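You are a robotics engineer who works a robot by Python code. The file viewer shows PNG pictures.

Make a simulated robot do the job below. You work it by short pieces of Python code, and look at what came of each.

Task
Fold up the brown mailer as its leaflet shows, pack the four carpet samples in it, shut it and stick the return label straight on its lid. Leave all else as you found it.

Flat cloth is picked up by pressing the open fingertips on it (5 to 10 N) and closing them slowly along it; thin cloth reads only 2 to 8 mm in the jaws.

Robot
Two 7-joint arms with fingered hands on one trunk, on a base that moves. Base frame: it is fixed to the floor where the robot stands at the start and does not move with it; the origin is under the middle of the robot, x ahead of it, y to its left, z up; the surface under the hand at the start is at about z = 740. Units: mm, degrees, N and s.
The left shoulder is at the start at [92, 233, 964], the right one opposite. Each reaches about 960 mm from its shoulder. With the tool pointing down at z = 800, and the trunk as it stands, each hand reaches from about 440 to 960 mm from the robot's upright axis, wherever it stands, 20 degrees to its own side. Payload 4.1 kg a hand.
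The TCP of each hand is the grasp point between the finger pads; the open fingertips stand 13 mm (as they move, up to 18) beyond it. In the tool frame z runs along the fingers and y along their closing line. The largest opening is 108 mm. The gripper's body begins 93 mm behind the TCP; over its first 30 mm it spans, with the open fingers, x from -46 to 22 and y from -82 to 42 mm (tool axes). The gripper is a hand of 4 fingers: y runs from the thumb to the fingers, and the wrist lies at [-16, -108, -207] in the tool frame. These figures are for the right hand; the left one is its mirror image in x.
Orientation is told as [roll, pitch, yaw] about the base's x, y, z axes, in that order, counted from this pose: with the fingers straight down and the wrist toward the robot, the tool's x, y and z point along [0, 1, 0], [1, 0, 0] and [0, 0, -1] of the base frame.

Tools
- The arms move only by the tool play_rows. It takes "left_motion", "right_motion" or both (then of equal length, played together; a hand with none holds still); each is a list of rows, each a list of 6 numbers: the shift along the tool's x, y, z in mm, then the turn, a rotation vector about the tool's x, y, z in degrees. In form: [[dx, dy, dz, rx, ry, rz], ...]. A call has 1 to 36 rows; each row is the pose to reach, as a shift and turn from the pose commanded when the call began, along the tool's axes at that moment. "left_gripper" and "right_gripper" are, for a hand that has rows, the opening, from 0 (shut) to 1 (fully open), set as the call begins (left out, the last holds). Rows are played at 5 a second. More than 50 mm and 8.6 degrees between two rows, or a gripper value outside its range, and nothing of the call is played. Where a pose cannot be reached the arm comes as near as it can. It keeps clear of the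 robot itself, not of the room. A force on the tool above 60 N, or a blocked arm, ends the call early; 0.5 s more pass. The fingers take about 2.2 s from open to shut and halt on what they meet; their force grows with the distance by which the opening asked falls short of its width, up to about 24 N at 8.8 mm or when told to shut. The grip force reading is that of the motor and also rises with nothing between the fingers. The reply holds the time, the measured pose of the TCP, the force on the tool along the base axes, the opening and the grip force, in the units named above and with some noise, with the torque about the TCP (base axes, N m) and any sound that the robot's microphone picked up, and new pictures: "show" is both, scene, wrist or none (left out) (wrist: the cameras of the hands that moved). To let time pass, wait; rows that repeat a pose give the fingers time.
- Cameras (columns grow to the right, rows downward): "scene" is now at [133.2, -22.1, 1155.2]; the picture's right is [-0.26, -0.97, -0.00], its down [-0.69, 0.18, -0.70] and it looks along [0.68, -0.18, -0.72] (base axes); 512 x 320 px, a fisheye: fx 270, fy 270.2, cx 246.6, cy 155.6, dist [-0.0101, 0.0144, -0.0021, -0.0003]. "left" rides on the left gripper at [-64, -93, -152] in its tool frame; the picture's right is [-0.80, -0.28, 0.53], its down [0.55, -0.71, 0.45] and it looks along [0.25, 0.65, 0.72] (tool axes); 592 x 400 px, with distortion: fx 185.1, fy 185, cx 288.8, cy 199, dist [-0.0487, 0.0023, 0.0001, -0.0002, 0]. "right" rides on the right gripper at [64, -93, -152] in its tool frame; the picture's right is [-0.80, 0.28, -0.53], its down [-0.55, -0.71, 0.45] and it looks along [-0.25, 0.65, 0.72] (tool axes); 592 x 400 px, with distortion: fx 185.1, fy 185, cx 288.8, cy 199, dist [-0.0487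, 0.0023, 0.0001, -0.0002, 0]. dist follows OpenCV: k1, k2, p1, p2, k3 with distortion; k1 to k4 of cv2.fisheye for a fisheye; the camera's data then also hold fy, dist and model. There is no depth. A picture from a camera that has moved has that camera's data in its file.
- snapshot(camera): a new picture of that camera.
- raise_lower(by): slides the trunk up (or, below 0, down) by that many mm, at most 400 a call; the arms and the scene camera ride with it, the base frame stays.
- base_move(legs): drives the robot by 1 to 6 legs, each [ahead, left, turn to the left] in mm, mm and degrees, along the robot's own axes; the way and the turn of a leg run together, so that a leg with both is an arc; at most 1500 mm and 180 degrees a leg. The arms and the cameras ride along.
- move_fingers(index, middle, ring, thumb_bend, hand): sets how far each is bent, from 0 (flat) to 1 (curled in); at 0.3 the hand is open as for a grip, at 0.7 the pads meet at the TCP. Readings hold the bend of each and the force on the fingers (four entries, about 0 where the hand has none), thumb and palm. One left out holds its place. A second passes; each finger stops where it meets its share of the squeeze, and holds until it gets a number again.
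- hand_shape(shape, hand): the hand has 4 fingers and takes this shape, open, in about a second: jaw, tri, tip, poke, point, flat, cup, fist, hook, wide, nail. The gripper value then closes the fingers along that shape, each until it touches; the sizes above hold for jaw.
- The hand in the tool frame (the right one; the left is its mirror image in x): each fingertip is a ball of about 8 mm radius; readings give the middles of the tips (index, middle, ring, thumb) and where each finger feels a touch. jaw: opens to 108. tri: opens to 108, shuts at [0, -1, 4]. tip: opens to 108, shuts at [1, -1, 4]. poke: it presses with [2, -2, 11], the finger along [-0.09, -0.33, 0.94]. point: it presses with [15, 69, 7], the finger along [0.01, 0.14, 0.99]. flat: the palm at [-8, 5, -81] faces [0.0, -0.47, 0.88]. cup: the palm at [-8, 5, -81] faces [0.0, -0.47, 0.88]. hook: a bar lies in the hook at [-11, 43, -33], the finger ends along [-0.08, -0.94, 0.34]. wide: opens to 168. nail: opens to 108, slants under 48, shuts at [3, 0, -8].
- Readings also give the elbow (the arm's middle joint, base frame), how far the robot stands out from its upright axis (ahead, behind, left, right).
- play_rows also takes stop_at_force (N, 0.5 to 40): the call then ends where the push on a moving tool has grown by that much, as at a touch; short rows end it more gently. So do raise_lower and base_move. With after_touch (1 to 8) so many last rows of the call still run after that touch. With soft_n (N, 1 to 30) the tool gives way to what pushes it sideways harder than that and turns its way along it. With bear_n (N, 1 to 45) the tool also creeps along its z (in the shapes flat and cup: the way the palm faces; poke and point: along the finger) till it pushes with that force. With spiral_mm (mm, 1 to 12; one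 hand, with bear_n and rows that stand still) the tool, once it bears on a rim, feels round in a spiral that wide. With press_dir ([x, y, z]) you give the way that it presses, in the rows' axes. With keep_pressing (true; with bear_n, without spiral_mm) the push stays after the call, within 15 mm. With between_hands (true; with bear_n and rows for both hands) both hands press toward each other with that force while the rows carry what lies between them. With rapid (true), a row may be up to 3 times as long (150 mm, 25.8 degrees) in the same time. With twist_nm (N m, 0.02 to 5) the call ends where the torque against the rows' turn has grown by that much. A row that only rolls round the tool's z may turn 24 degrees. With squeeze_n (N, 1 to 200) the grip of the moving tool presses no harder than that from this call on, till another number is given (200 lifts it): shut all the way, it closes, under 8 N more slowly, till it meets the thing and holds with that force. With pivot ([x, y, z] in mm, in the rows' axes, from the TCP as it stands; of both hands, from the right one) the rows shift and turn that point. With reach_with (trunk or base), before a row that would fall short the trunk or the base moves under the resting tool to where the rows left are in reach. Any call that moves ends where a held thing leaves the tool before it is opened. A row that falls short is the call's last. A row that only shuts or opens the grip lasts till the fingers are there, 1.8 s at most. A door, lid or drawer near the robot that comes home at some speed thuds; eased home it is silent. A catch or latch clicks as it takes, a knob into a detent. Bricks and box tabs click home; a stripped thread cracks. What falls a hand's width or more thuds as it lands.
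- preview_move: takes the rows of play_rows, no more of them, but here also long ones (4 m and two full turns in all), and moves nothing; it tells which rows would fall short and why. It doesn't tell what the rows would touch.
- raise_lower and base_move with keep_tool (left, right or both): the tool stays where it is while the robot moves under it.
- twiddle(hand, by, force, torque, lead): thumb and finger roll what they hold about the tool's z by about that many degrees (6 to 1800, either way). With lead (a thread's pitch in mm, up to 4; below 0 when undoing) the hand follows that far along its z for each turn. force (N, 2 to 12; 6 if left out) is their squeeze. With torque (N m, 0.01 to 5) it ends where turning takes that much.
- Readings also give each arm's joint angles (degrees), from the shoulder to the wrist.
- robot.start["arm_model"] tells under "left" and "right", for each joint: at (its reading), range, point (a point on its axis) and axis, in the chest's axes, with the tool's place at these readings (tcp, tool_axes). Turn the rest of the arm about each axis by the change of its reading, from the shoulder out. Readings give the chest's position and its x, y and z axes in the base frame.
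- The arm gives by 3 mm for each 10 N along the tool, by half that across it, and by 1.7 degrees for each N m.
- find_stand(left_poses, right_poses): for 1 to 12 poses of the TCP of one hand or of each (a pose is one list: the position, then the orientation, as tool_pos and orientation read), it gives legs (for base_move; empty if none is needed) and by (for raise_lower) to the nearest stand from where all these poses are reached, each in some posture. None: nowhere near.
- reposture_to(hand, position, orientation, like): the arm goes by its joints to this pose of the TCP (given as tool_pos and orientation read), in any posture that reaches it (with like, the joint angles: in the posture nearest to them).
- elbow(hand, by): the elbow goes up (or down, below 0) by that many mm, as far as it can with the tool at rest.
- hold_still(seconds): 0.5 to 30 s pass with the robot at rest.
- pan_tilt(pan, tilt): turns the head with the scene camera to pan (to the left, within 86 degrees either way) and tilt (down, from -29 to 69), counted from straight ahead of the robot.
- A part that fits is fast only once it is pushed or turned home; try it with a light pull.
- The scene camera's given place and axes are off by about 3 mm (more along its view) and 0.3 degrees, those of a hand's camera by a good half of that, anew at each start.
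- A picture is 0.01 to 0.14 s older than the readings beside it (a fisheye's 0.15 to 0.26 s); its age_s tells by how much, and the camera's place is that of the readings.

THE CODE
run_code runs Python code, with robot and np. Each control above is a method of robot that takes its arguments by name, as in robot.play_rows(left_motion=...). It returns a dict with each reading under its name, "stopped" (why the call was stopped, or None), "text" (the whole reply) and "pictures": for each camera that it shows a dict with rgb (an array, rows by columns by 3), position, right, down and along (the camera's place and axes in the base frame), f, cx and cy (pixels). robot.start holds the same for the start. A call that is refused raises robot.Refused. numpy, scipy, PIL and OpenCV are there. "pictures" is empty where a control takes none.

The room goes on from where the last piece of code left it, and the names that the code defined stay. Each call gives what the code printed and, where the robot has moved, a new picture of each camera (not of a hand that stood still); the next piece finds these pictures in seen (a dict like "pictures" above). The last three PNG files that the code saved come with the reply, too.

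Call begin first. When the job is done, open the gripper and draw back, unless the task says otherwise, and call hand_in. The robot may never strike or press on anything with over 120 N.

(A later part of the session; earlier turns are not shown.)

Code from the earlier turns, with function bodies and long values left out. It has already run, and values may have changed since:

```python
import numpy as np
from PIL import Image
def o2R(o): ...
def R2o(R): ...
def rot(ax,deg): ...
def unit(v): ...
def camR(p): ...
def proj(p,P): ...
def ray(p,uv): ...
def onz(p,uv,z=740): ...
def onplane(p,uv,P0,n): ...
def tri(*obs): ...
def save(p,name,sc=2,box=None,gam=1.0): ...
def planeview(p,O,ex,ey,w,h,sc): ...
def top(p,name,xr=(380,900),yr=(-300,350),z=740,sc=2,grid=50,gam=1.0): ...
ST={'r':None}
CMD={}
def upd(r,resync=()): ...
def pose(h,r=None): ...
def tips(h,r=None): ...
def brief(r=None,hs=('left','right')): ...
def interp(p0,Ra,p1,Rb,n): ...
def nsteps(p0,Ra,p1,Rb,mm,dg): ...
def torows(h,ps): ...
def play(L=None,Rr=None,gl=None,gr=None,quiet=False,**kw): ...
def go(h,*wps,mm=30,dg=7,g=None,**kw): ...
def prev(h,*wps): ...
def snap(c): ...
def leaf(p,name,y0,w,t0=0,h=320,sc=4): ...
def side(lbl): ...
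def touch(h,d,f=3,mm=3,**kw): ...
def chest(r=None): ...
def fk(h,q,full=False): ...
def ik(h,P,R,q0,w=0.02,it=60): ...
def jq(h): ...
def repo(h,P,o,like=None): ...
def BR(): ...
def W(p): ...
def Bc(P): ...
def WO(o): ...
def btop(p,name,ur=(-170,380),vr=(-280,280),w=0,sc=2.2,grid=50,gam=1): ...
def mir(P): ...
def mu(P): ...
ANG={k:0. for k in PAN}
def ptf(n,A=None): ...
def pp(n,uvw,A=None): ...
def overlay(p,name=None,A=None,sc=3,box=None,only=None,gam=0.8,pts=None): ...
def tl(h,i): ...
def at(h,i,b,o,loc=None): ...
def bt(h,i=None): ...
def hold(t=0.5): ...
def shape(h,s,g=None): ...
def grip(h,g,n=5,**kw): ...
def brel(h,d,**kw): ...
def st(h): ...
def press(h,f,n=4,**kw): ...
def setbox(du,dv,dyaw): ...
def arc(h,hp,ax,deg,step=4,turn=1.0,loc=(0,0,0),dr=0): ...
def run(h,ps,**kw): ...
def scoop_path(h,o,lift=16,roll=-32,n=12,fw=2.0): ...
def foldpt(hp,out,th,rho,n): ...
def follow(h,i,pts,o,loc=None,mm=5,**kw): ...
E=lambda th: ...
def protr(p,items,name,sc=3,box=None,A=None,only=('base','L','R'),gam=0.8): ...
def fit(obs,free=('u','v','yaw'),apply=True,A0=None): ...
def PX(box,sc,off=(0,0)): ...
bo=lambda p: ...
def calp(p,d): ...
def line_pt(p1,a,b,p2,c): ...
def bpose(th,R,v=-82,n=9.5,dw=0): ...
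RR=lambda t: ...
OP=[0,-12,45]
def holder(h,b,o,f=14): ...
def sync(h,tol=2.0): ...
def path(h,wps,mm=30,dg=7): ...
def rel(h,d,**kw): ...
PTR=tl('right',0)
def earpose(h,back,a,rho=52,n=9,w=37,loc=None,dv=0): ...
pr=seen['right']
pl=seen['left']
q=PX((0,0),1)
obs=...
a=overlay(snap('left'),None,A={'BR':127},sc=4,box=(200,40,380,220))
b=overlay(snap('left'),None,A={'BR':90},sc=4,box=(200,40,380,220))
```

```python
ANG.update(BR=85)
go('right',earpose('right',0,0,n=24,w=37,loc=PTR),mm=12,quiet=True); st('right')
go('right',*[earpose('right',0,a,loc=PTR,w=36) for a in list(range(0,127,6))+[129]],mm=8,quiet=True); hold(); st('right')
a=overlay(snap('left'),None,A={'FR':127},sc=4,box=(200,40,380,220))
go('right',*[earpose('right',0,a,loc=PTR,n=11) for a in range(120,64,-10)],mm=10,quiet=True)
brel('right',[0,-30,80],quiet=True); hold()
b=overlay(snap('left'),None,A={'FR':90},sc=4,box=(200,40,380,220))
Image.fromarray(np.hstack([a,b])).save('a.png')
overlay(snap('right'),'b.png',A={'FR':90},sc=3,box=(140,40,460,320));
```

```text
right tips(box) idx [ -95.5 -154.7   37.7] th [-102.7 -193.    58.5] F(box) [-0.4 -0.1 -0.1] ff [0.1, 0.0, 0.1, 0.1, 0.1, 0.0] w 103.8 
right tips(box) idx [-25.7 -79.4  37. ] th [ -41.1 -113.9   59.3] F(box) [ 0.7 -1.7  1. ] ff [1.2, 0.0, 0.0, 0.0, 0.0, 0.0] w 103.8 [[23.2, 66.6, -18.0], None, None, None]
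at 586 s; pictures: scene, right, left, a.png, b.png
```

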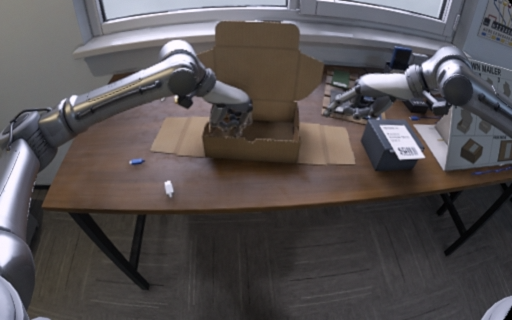

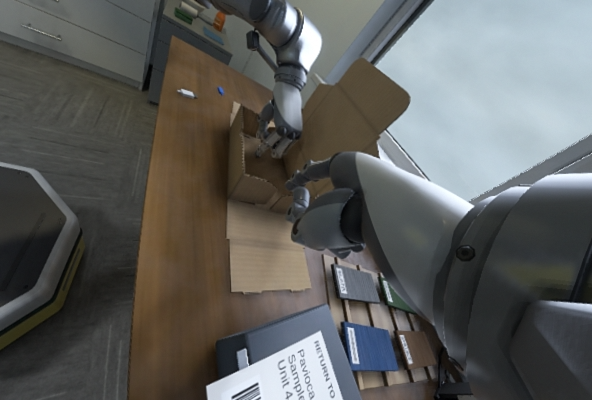

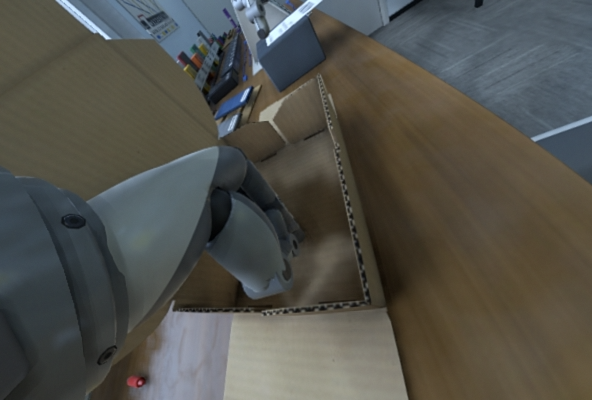

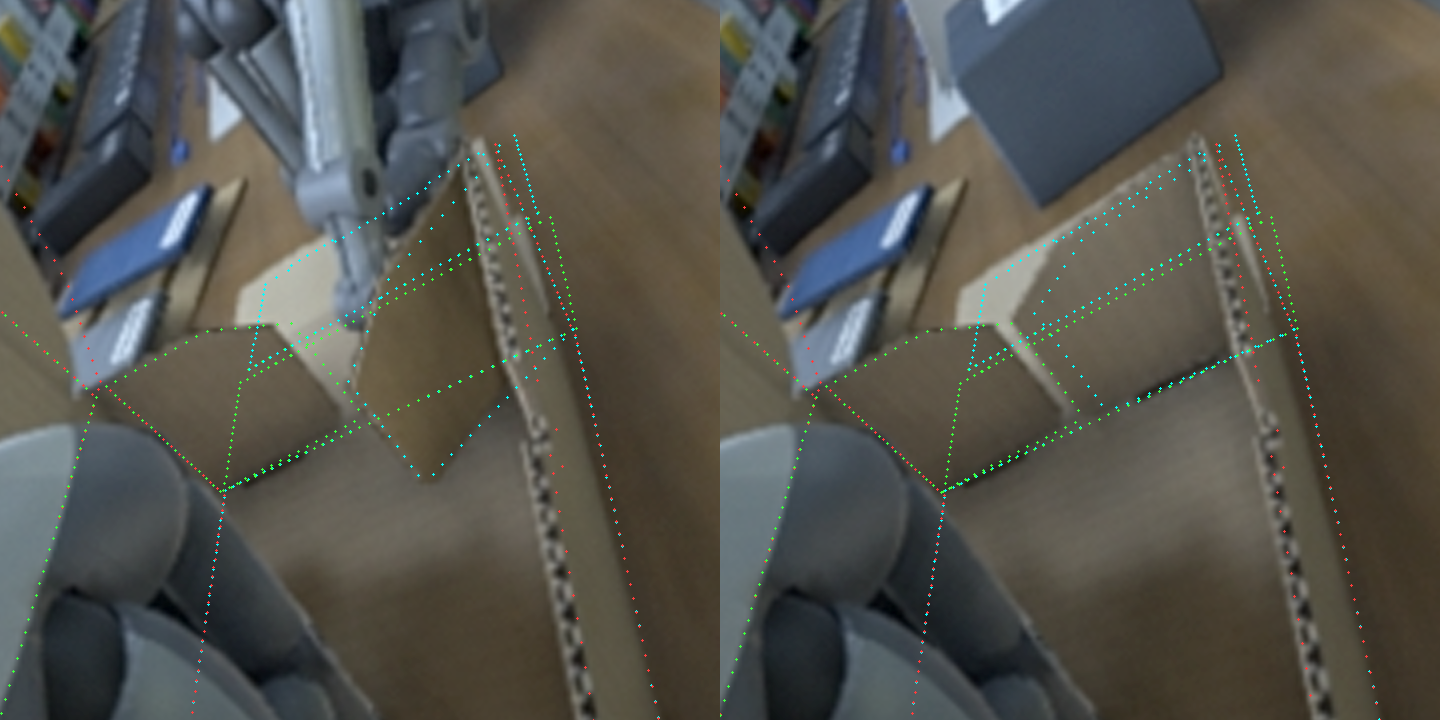

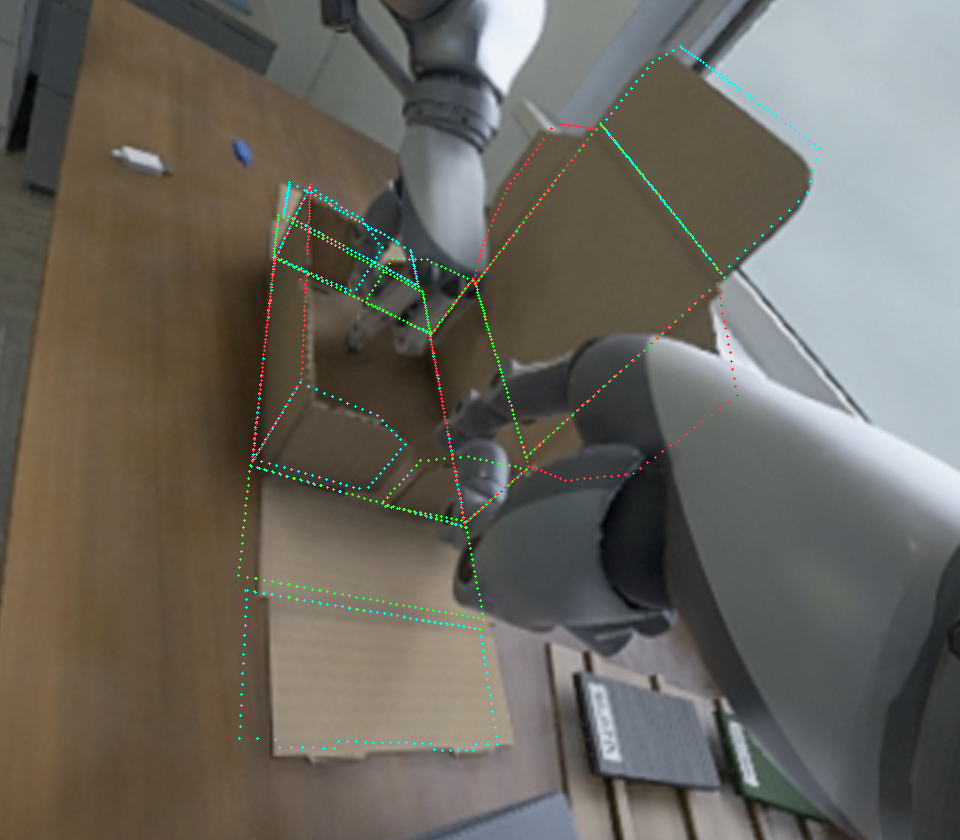

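```python
setbox(3,-3,2); ANG.update(FR=90)
follow('right',0,[[20,-75,120],[35,-62,61]],OP,PTR,mm=20)
follow('right',0,[[76+60*np.cos(np.radians(76))-8,-62,60]],OP,PTR,mm=5); hold(); st('right')
follow('right',0,[[35,-62,62],[10,-80,130]],OP,PTR,mm=10)
go('right',(W([-20,-200,150]),WO([0,0,75])),quiet=True)
shape('right','poke')
brel('left',[0,0,12],mm=4,quiet=True); brel('left',[-10,0,100],mm=20,quiet=True)
go('left',(W([-20,230,130]),WO([0,-8,-80])),quiet=True)
holder('right',[0,-25],[0,0,78],22)
shape('left','nail',0.44); hold()
pl=snap('left'); pr=snap('right')
overlay(pl,'a.png',A={'B':87},sc=2.5,box=(100,0,500,400)); overlay(pr,'b.png',A={'B':87},sc=2.5,box=(100,0,500,400));
```

```text
{'O': array([577.8,  37.8, 743. ]), 'yaw': np.float64(-7.408983802610306)}
right tips(box) idx [ 83.1 -65.2  61.4] th [ 58.9 -95.1  82.5] F(box) [-0.8  0.5  0. ] ff [1.0, 0.0, 0.0, 0.0, 0.0, 0.0] w 0.1 [[11.0, 75.7, 5.9], None, None, None]
t=607.3 STOP:stopped in row 6 (right hand): the force on the tool changed by as much as was asked; the commanded pose now lies on the row's line, as far along as the tool got
  right [577.2, 11.5, 756.1] [0.0, -0.2, 70.6] F [0.0, -0.2, 1.7] w 0.1 g 0.0 ff [1.9, 0.0, 0.0, 0.1, 0.1, 0.1]
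   > right_touch: [[6.3, 4.0, 12.2], -, -, -]
   > right joints allow a turn about the tool's z of: [170.0, -160.0]
   > stops so far: 4
   > stopped in row 6 (right hand): the force on the tool changed by as much as was asked; the commanded pose now lies on the row's line, as far along as the tool got
right tips(box) idx [  1.  -25.5  10.4] th [ -4.8 -30.   57. ] F(box) [-1.   5.8 21. ] ff [21.5, 0.0, 0.0, 0.1, 0.0, 0.1] w 0.1 [[5.3, 3.3, 12.3], None, None, None]
at 614 s; pictures: scene, right, left, a.png, b.png
```

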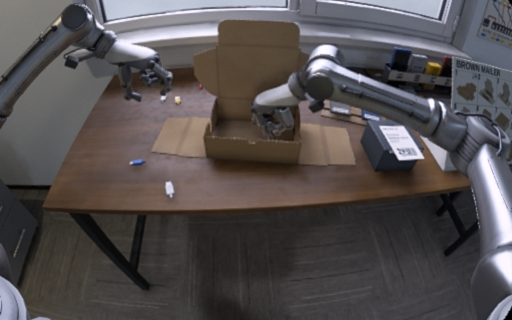

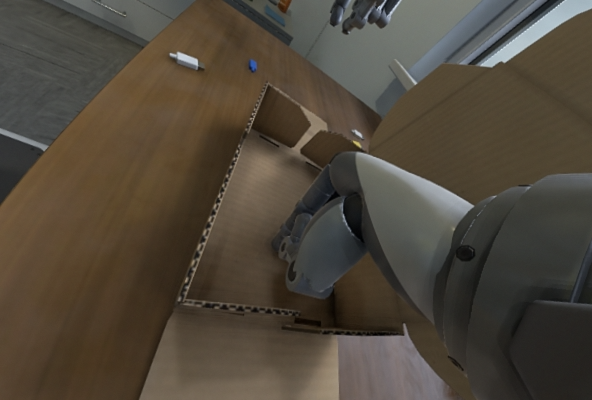

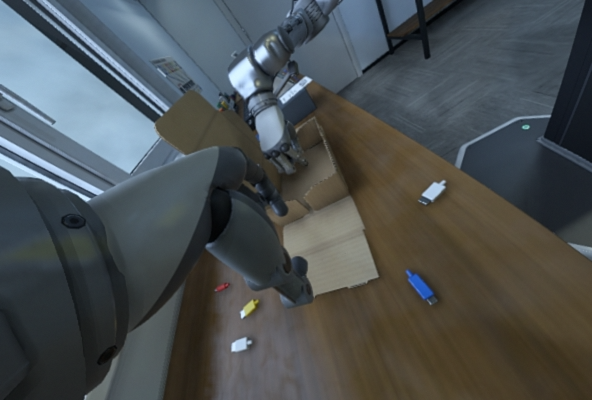

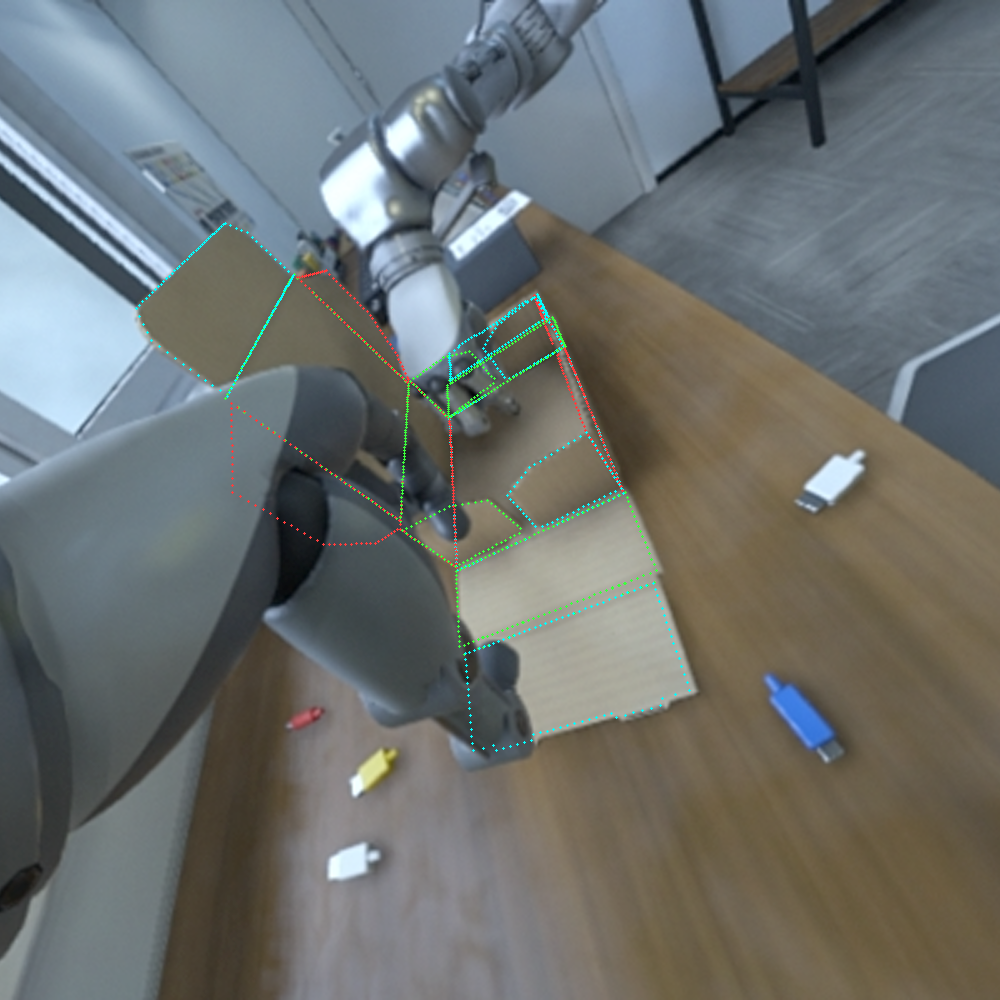

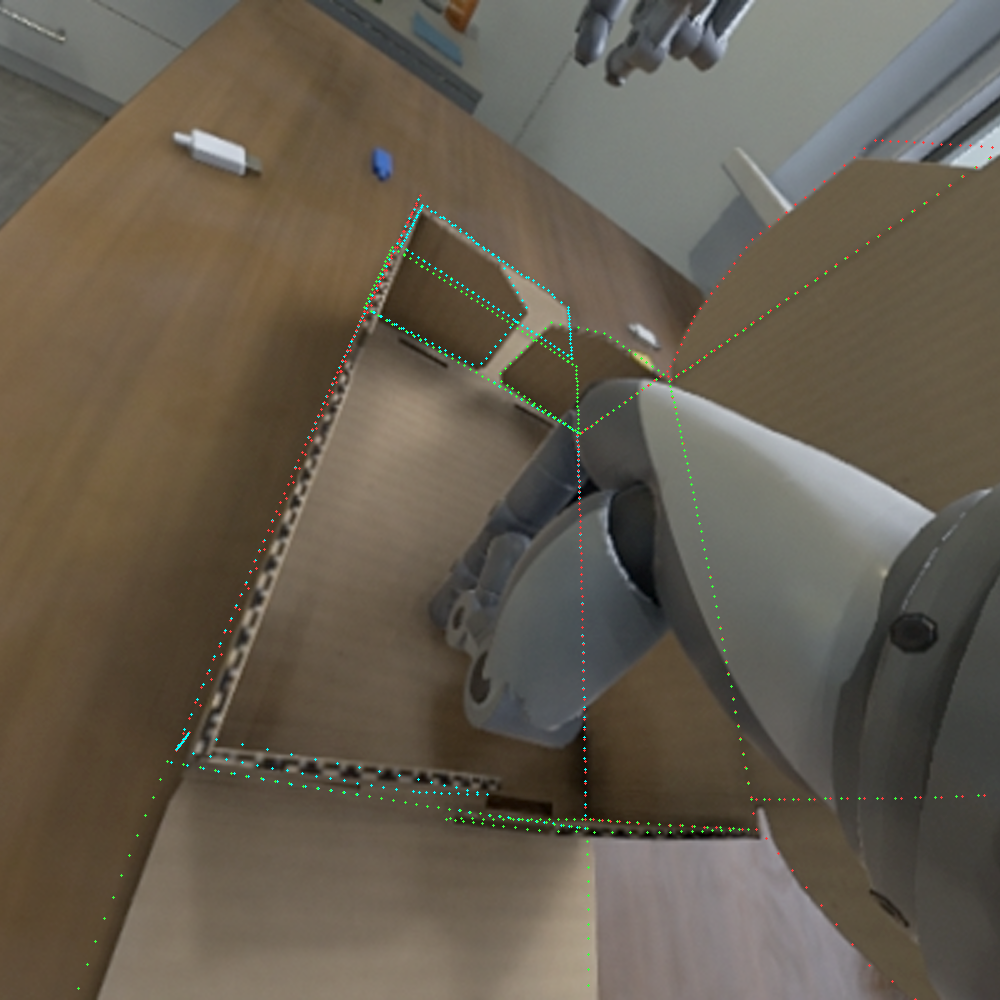

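```python
ANG.update(B=87)
OL=[0,-8,-90]; THL=tl('left',3)
follow('left',3,[[-5,268,60],[-5,268,12]],OL,THL,mm=15); print(jq('left'))
r=touch('left',[0,0,-9],f=1.5,mm=1.2); st('left')
r=go('left',(CMD['left'][0]+BR()@[0,-22,0],None),mm=1.5,stop_at_force=6,quiet=True); st('left'); print(ST['r']['left_fingertips'][3])
save(snap('left'),'a.png',3,box=(180,150,480,400));
```

```text
[ 54.7  59.8 -40.1  91.5 114.9 -76.3 -56.2]
t=618.5 STOP:stopped in row 7 (left hand): the force on the tool changed by as much as was asked; the commanded pose now lies on the row's line, as far along as the tool got
  left [600.9, 270.8, 744.8] [0.2, -8.0, -97.2] F [0.3, -0.4, 1.5] w 48.1 g 0.1 ff [0.0, 0.0, 0.0, 0.1, 1.0, 0.0]
   > left_touch: [-, -, -, [-2.9, -29.3, 0.6]]
   > right_touch: [[7.1, -5.6, 9.4], -, -, -]
   > left joints allow a turn about the tool's z of: [130.0, -200.0]
   > stops so far: 4
   > stopped in row 7 (left hand): the force on the tool changed by as much as was asked; the commanded pose now lies on the row's line, as far along as the tool got
left tips(box) idx [ -6.3 204.8  13. ] th [ -5.4 267.4   6.4] F(box) [ 0.3 -0.4  1.5] ff [0.0, 0.0, 0.0, 0.1, 1.0, 0.0] w 48.1 [None, None, None, [-2.9, -29.3, 0.6]]
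t=621.7 STOP:stopped in row 13 (left hand): the force on the tool changed by as much as was asked; the commanded pose now lies on the row's line, as far along as the tool got
  left [599.6, 257.9, 746.1] [0.3, -7.8, -97.0] F [1.3, 6.0, 1.6] w 48.7 g 0.0 ff [0.1, 0.1, 0.1, 0.0, 7.1, 0.0]
   > left_touch: [-, -, -, [4.6, -29.5, -0.2]]
   > right_touch: [[7.0, -4.5, 9.5], -, -, -]
   > left joints allow a turn about the tool's z of: [130.0, -200.0]
   > stops so far: 4
   > stopped in row 13 (left hand): the force on the tool changed by as much as was asked; the commanded pose now lies on the row's line, as far along as the tool got
left tips(box) idx [ -5.9 191.8  14.2] th [ -4.1 255.5   6.8] F(box) [0.5 6.1 1.6] ff [0.1, 0.1, 0.1, 0.0, 7.1, 0.0] w 48.7 [None, None, None, [4.6, -29.5, -0.2]]
[2.9, -33.5, -8.3]
at 622 s; pictures: scene, left, a.png
```

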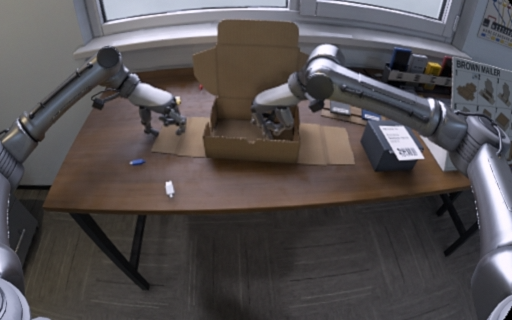

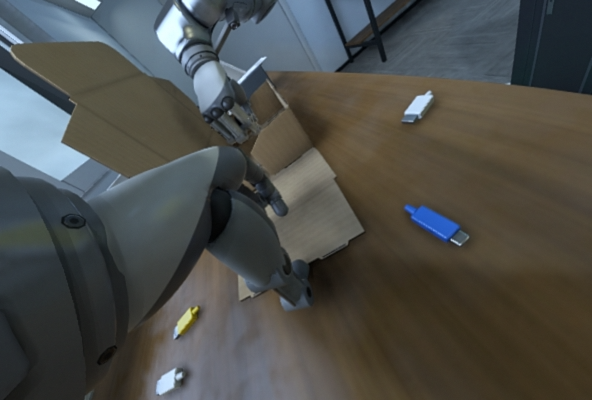

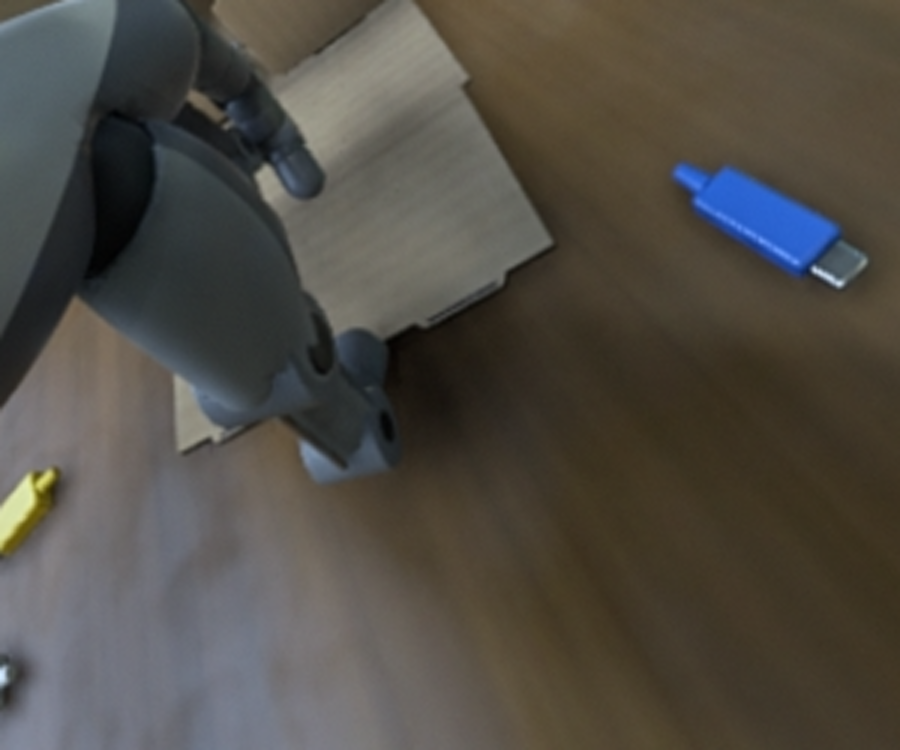

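```python
loc=tl('left',3)+[0,3.5,8.5]
run('left',arc('left',[0,180.5,-1],[1,0,0],24,step=4,turn=0.5,loc=loc,dr=-1.2)); st('left')
a=save(snap('left'),'a.png',2,box=(130,50,480,400))
run('left',arc('left',[0,180.5,-1],[1,0,0],44,step=4,turn=0.5,loc=loc,dr=-1.0)); st('left')
b=save(snap('left'),'a.png',2,box=(130,50,480,400))
Image.fromarray(np.hstack([a,b])).save('a.png')
```

```text
left tips(box) idx [ -6.2 184.6  28.5] th [ -5.4 247.8  34.8] F(box) [0.3 9.  3.1] ff [0.1, 0.1, 0.1, 0.1, 9.6, 0.1] w 47.8 [None, None, None, [6.9, -29.3, 0.5]]
left tips(box) idx [ -6.4 148.4  44.8] th [ -6.5 202.9  75.2] F(box) [0.1 4.  8.6] ff [0.0, 0.0, 0.0, 0.0, 9.5, 0.1] w 47.5 [None, None, None, [7.3, -26.5, -0.9]]
at 626 s; pictures: scene, left, a.png
```

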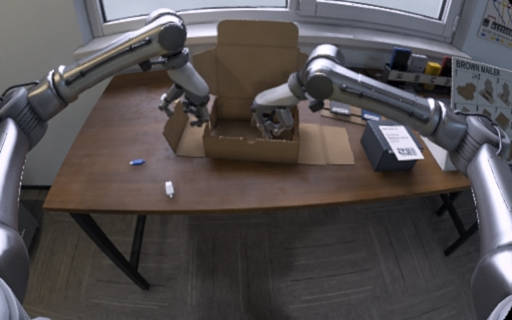

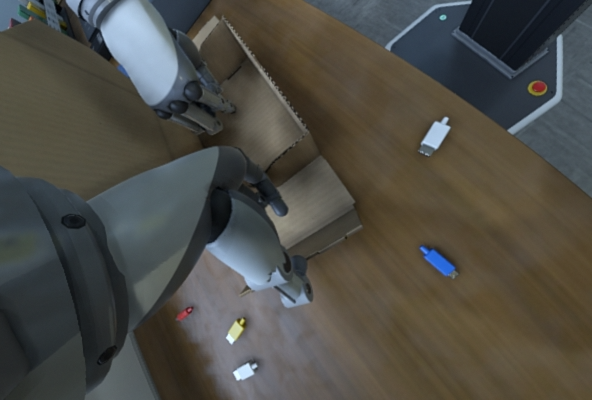

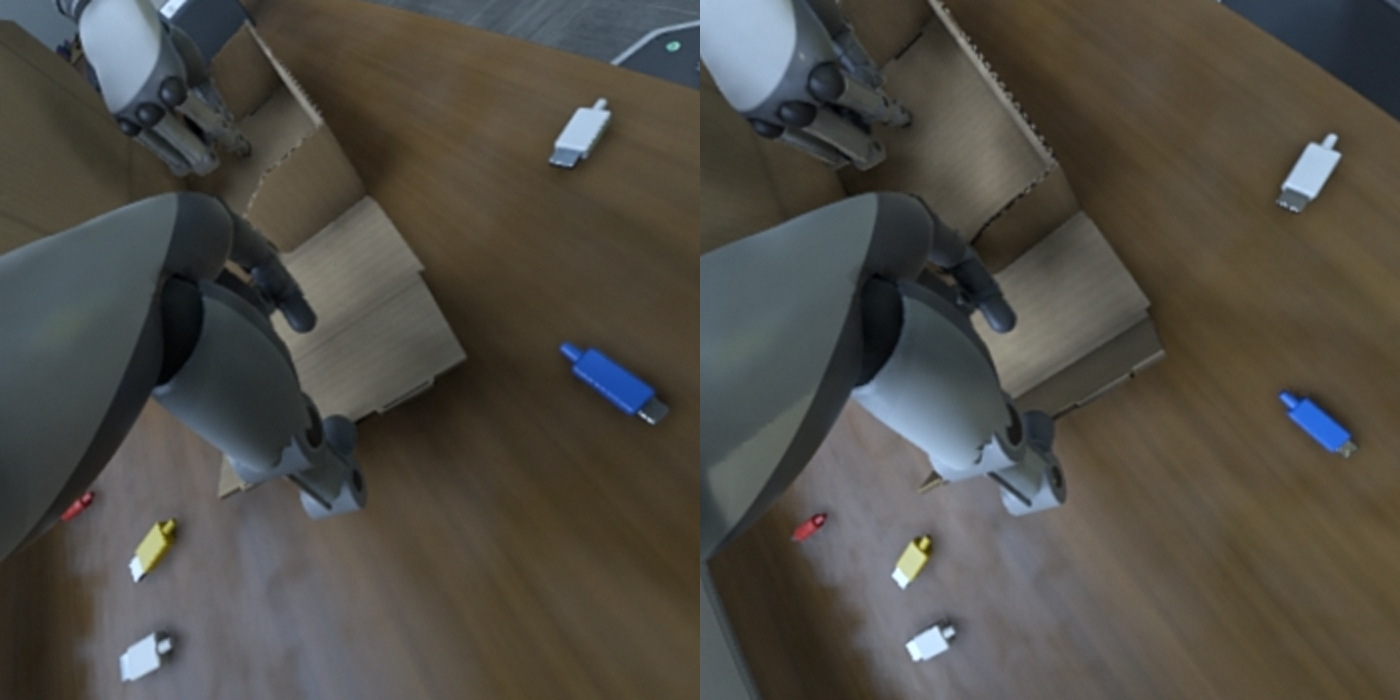

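```python
run('left',arc('left',[0,180.5,-1],[1,0,0],10,step=4,turn=0.4,loc=loc)); st('left')
run('left',arc('left',[0,180.5,-1],[1,0,0],-38,step=4,turn=0.6,loc=loc,dr=3)); st('left')
brel('left',[0,22,8],mm=6,quiet=True); st('left')
go('left',(W([-10,260,110]),WO([0,-5,-85])),mm=15,quiet=True)
shape('left','flat'); hold(1); FL_=tl('left',0); print(ST['r']['left_fingertips'])
pl=snap('left'); psn=snap('scene')
a=protr(psn,[('Li','Li',(-69,248),range(0,70,5))],None,sc=6,box=(130,90,260,180),only=('L',))
b=protr(pl,[('Li','Li',(-69,248),range(0,70,5))],None,sc=3,box=(240,120,460,300),only=('L',))
Image.fromarray(np.hstack([a,b])).save('a.png')
```

```text
left tips(box) idx [ -4.8 138.2  43.1] th [ -3.2 192.1  76.3] F(box) [0.  3.5 9.9] ff [0.5, 0.1, 0.0, 0.1, 9.8, 0.1] w 47.7 [[-5.0, 61.5, -37.5], None, None, [6.4, -26.8, -0.2]]
left tips(box) idx [ -5.7 173.6  44.3] th [ -3.7 235.1  54. ] F(box) [-1.   5.3  5. ] ff [0.0, 0.0, 0.0, 0.1, 6.9, 0.1] w 47.9 [None, None, None, [6.9, -26.0, -1.5]]
left tips(box) idx [ -5.5 196.2  50.2] th [ -3.4 258.7  59.8] F(box) [0.2 0.  0.9] ff [0.0, 0.0, 0.0, 0.0, 0.0, 0.1] w 48.0 
[[-13.4, 103.3, -26.3], [12.1, 115.5, -21.4], [34.6, 105.3, -26.1], [-14.0, 52.5, -30.1]]
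at 634 s; pictures: scene, right, left, a.png
```

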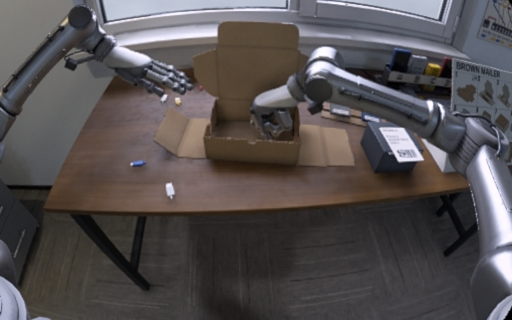

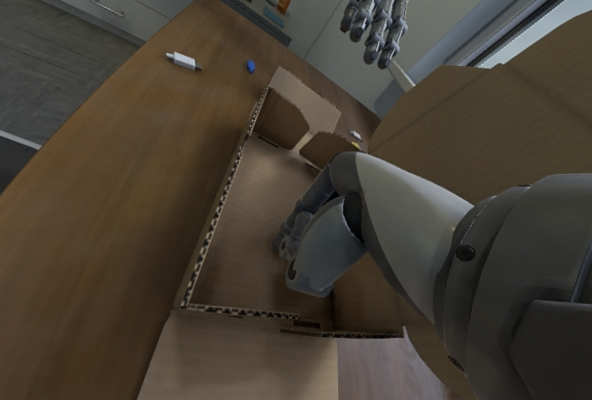

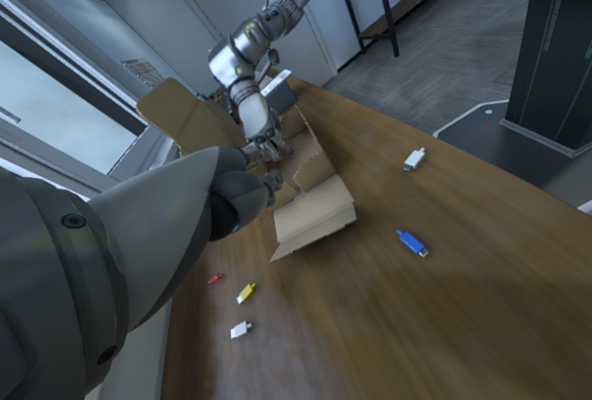

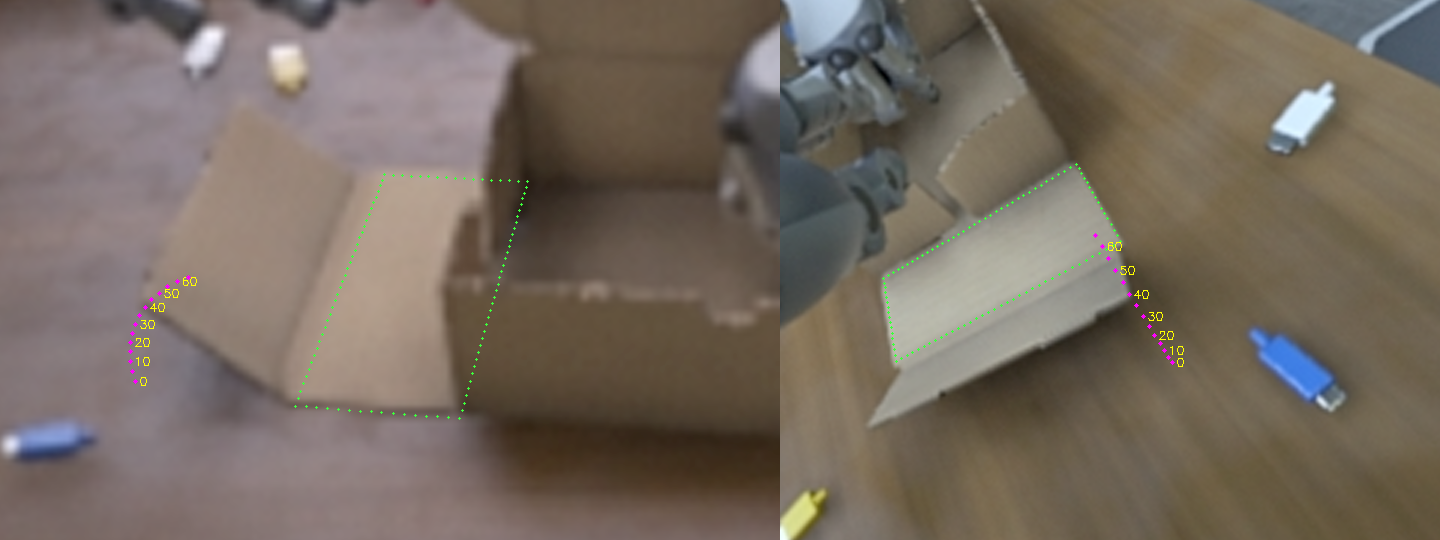

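```python
def sidept(s,to,ti,rho=42,n=9,u=0):
    d=lambda a:np.array([np.cos(np.radians(a)),np.sin(np.radians(a))])
    x=np.array([107.,0])+68*d(to)+7*d(to+ti/2)+rho*d(to+ti)+n*d(to+ti-90)
    return [u,s*x[0],x[1]]
FM=tl('left',1); OF=[0,-15,-90]
follow('left',1,[[0,262,90],[0,258,24],sidept(1,0,38)],OF,FM,mm=10); st('left'); print(bt('left',1),jq('left'))
TI=lambda t:np.interp(t,[0,17,90],[40,54,64])
follow('left',1,[sidept(1,t,TI(t)) for t in range(0,51,5)],OF,FM,mm=10); st('left')
a=save(snap('right'),'a.png',3,box=(200,20,460,240)); a2=save(snap('scene'),'a.png',6,box=(140,60,270,170))
Image.fromarray(np.hstack([a,a2])).save('a.png')
```

```text
left tips(box) idx [-25.7 233.4  19.2] th [-26.  283.4   9.6] F(box) [-0.6  1.  -0.5] ff [0.0, 0.0, 0.0, 0.1, 0.0, 0.1] w 0.0 
[ -0.3 220.1  17.6] [ 48.1  60.2 -34.2  76.1 121.9 -84.4 -74.3]
left tips(box) idx [-22.8 160.7 107.2] th [-24.3 211.5  96.8] F(box) [-0.2 -0.6  0.8] ff [0.1, 0.1, 0.0, 0.1, 0.0, 0.0] w 103.7
at 644 s; pictures: scene, left, a.png
```

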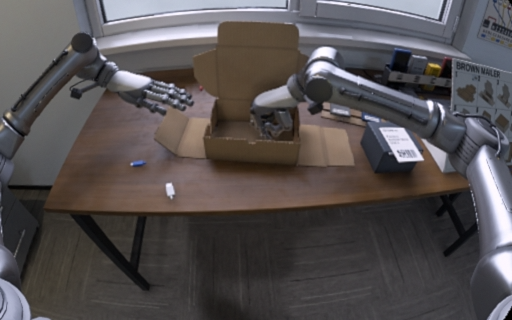

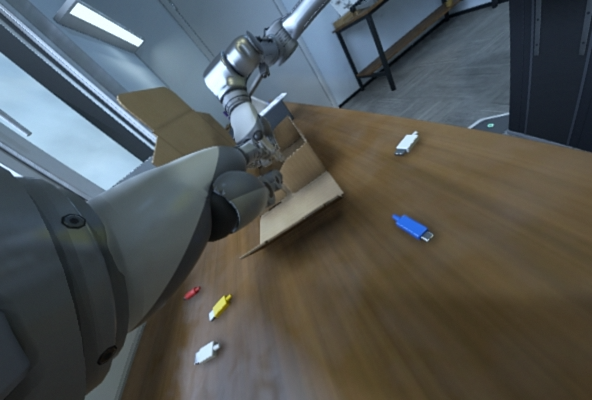

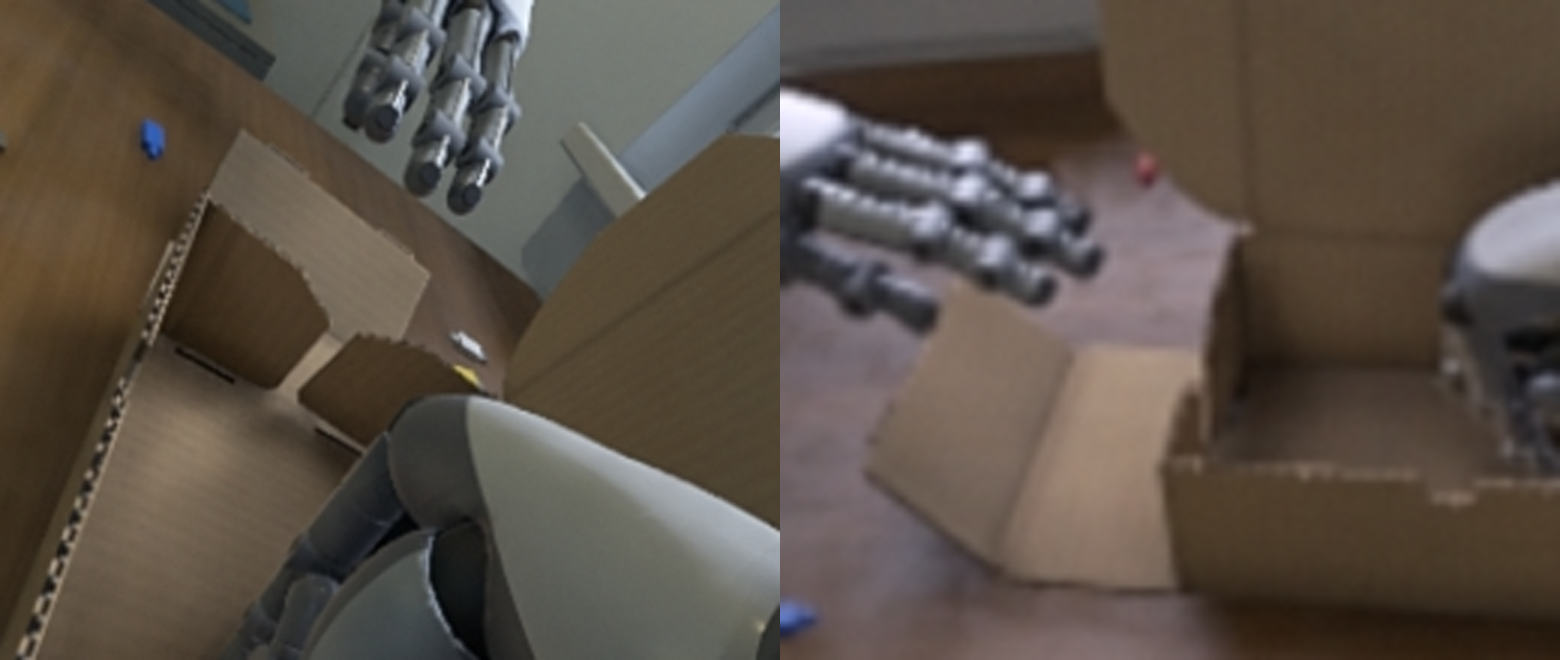

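```python
OF=[0,-9,-90]
follow('left',1,[[0,215,115],[0,262,90],[0,258,20],[0,230,14],[0,208,14]],OF,FM,mm=10); st('left'); print(bt('left',1))
TI=lambda t:np.interp(t,[0,15,90],[46,56,63]); RH_=lambda t:np.interp(t,[0,25],[28,18])
follow('left',1,[sidept(1,t,TI(t),RH_(t)) for t in range(4,41,4)],OF,FM,mm=8); st('left'); print(bt('left',1))
a=save(snap('right'),'a.png',3,box=(200,20,460,240)); a2=save(snap('scene'),'a.png',6,box=(140,60,270,170))
Image.fromarray(np.hstack([a,a2])).save('a.png')
```

```text
left tips(box) idx [-26.3 219.5  18.2] th [-27.7 271.   12.6] F(box) [0.1 1.6 0.4] ff [0.0, 0.2, 0.1, 0.0, 0.0, 0.0] w 103.7 
[ -2.1 209.2  13.8]
left tips(box) idx [-27.4 179.   74.9] th [-28.8 230.4  69.4] F(box) [-0.2  2.1  1.2] ff [0.0, 2.5, 0.1, 0.0, 0.1, 0.1] w 103.7 [None, [10.9, 120.4, -18.4], None, None]
[ -2.3 169.3  66.7]
at 654 s; pictures: scene, left, a.png
```

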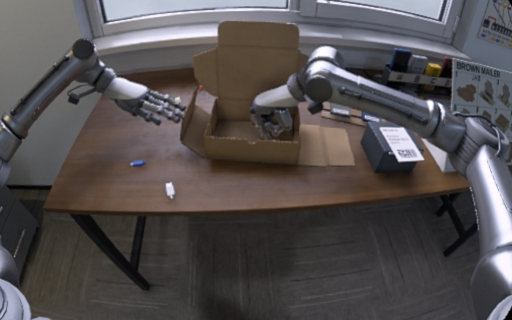

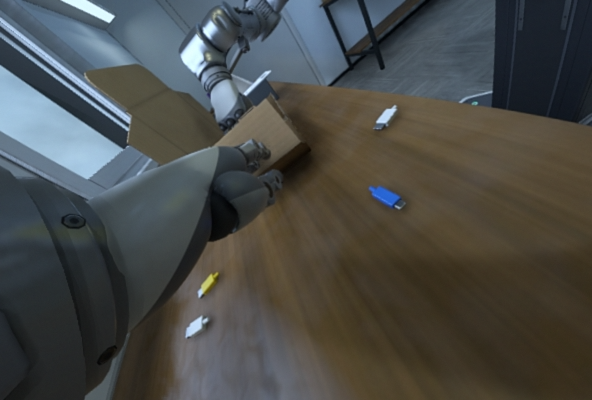

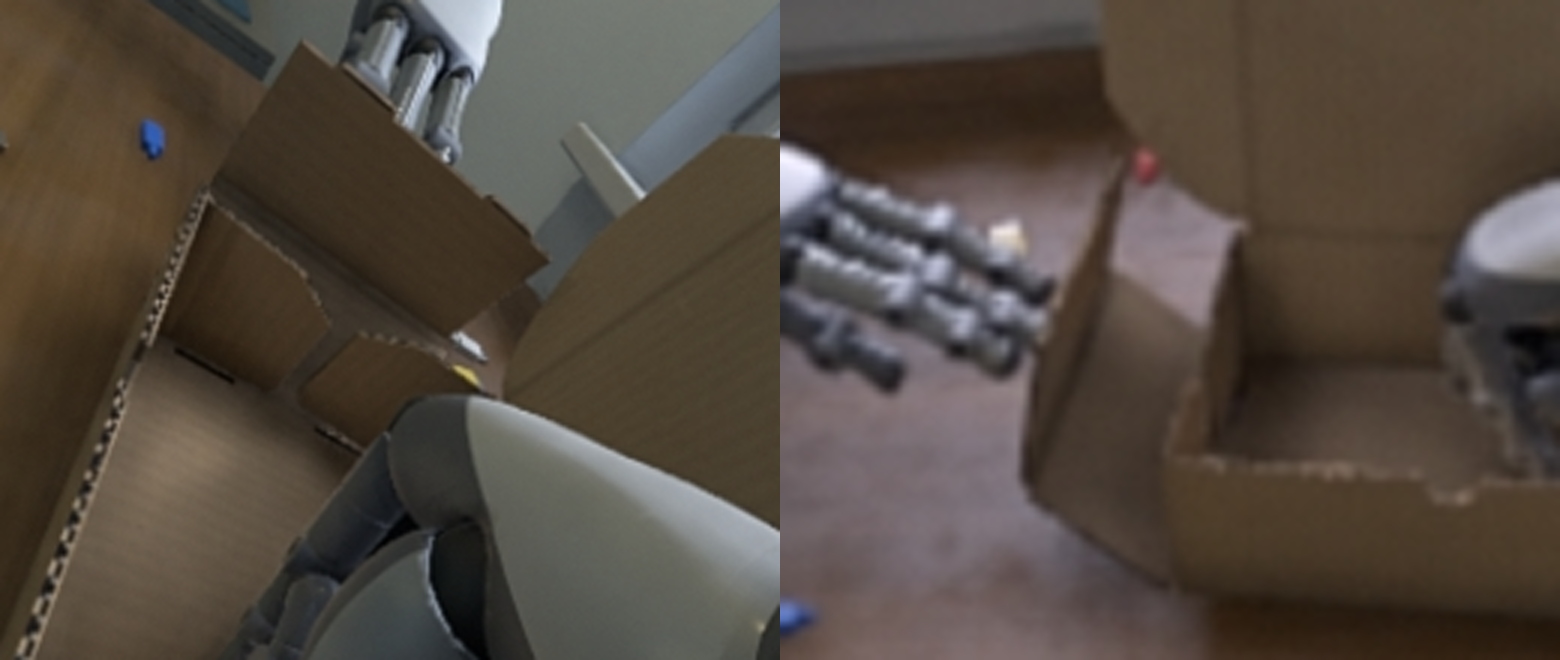

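```python
follow('left',1,[sidept(1,t,TI(t),RH_(t)) for t in range(44,65,4)],OF,FM,mm=8); st('left')
a=save(snap('right'),'a.png',3,box=(200,20,460,240))
follow('left',1,[sidept(1,t,TI(t),RH_(t)) for t in range(68,89,4)],OF,FM,mm=8); st('left'); print(bt('left',1))
pr=snap('right'); b=overlay(pr,None,A={'L':88,'Ls':32,'Li':32},sc=3,box=(200,20,460,240),only=('L','Ls','Li'))
Image.fromarray(np.hstack([a,b])).save('a.png')
overlay(snap('scene'),'b.png',A={'L':88,'Ls':32,'Li':32},sc=7,box=(150,50,290,170),only=('L','Ls','Li'));
```

```text
left tips(box) idx [-27.7 144.2  92.2] th [-29.1 195.7  86.7] F(box) [-0.5  0.9  0.8] ff [0.0, 1.9, 0.0, 0.1, 0.0, 0.0] w 103.7 [None, [9.5, 123.7, -21.6], None, None]
left tips(box) idx [-23.1 106.3  95.3] th [-24.4 157.8  89.8] F(box) [-1.   1.2  2. ] ff [0.0, 1.7, 0.1, 0.0, 0.0, 0.1] w 103.7 [None, [13.3, 116.5, -14.3], None, None]
[ 1.  96.  89.1]
at 657 s; pictures: scene, left, a.png, b.png
```

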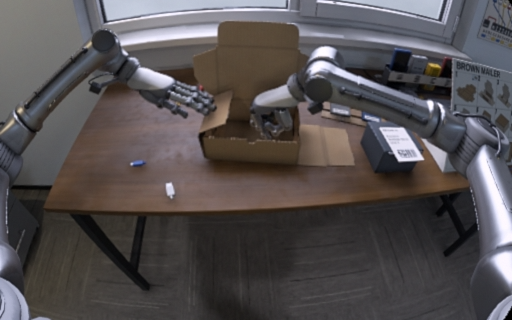

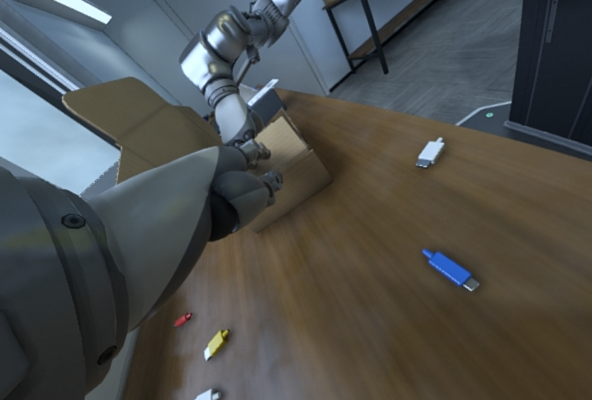

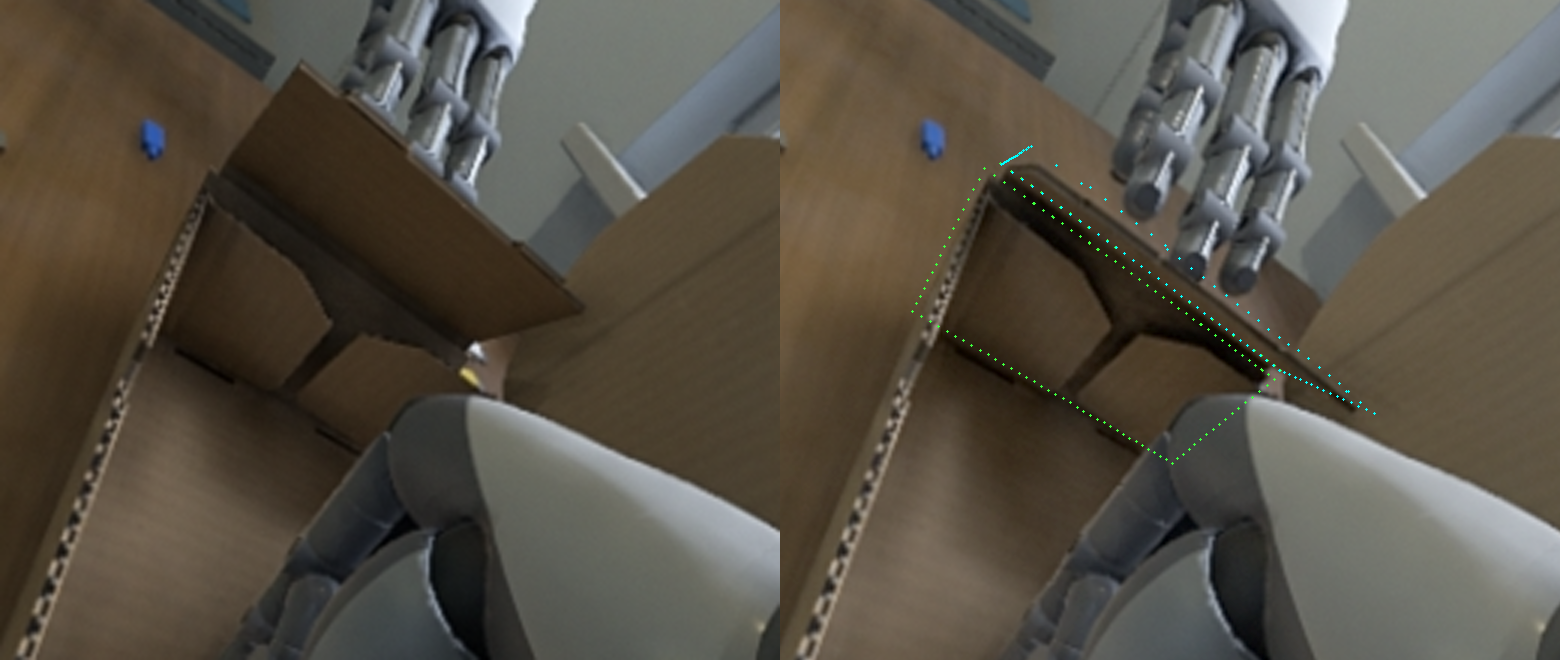

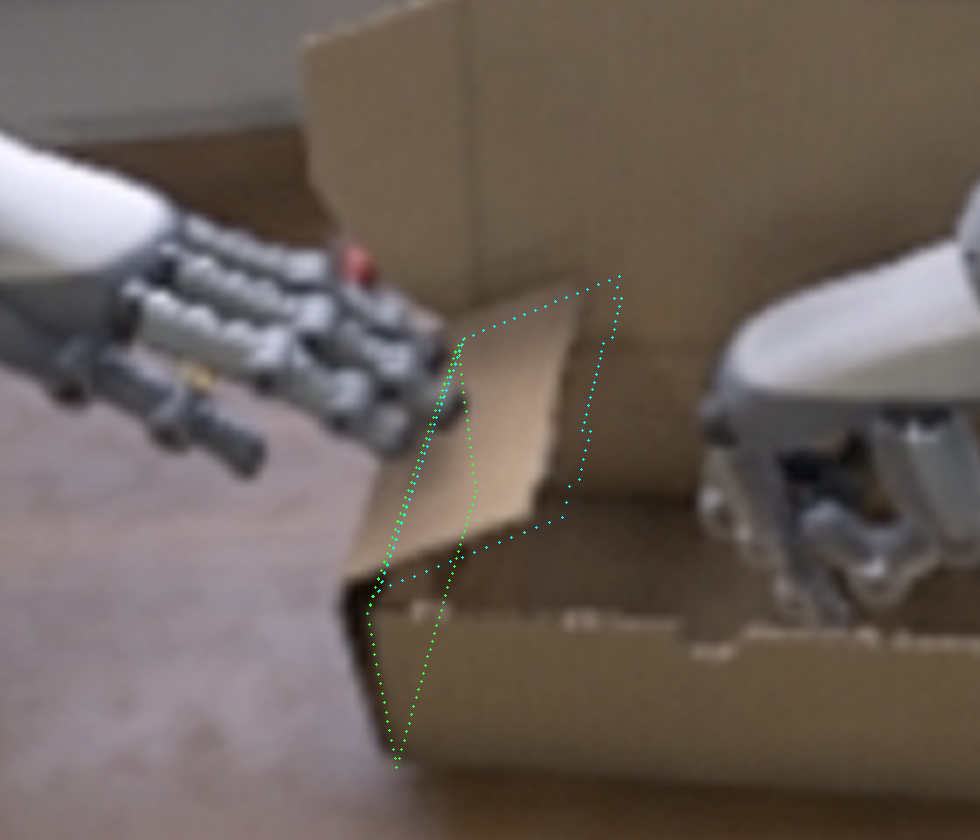

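```python
go('left',*[at('left',1,b,o,FM) for b,o in [([0,80,92],[0,-12,-90]),([0,66,86],[0,-16,-90]),([0,58,76],[0,-19,-90]),([0,57,67],[0,-19,-90])]],mm=5,quiet=True); st('left'); print(bt('left',1))
a=overlay(snap('scene'),None,A={'L':88,'Ls':50,'Li':52},sc=6,box=(150,50,290,170),only=('L','Ls','Li'))
go('left',*[at('left',1,b,o,FM) for b,o in [([0,62,85],[0,-19,-90]),([0,90,112],[0,-15,-90]),([0,150,135],[0,-15,-90]),([0,175,160],[0,-15,-90])]],mm=10,quiet=True)
shape('left','jaw',0.5); hold(0.5); print(ST['r']['left_fingertips'])
psn=snap('scene'); b=overlay(psn,None,A={'L':60,'Ls':28,'Li':30},sc=6,box=(150,50,290,170),only=('L','Ls','Li'))
Image.fromarray(np.hstack([a,b])).save('a.png')
overlay(snap('right'),'b.png',A={'L':60,'Ls':28,'Li':30},sc=3,box=(200,0,460,240),only=('L','Ls','Li'));
```

```text
left tips(box) idx [-22.9  69.4  72. ] th [-23.8 119.8  57.4] F(box) [-0.6  0.9  2.2] ff [0.9, 1.0, 0.7, 0.0, 0.1, 0.1] w 0.3 [[-13.5, 100.9, -22.1], [12.8, 111.0, -15.2], [35.0, 103.0, -21.3], None]
[ 2.9 57.8 69.8]
[[-8.9, 35.4, 4.0], [9.8, 34.8, 4.1], [28.2, 34.4, 1.0], [3.0, -35.4, 3.5]]
at 669 s; pictures: scene, right, left, a.png, b.png
```

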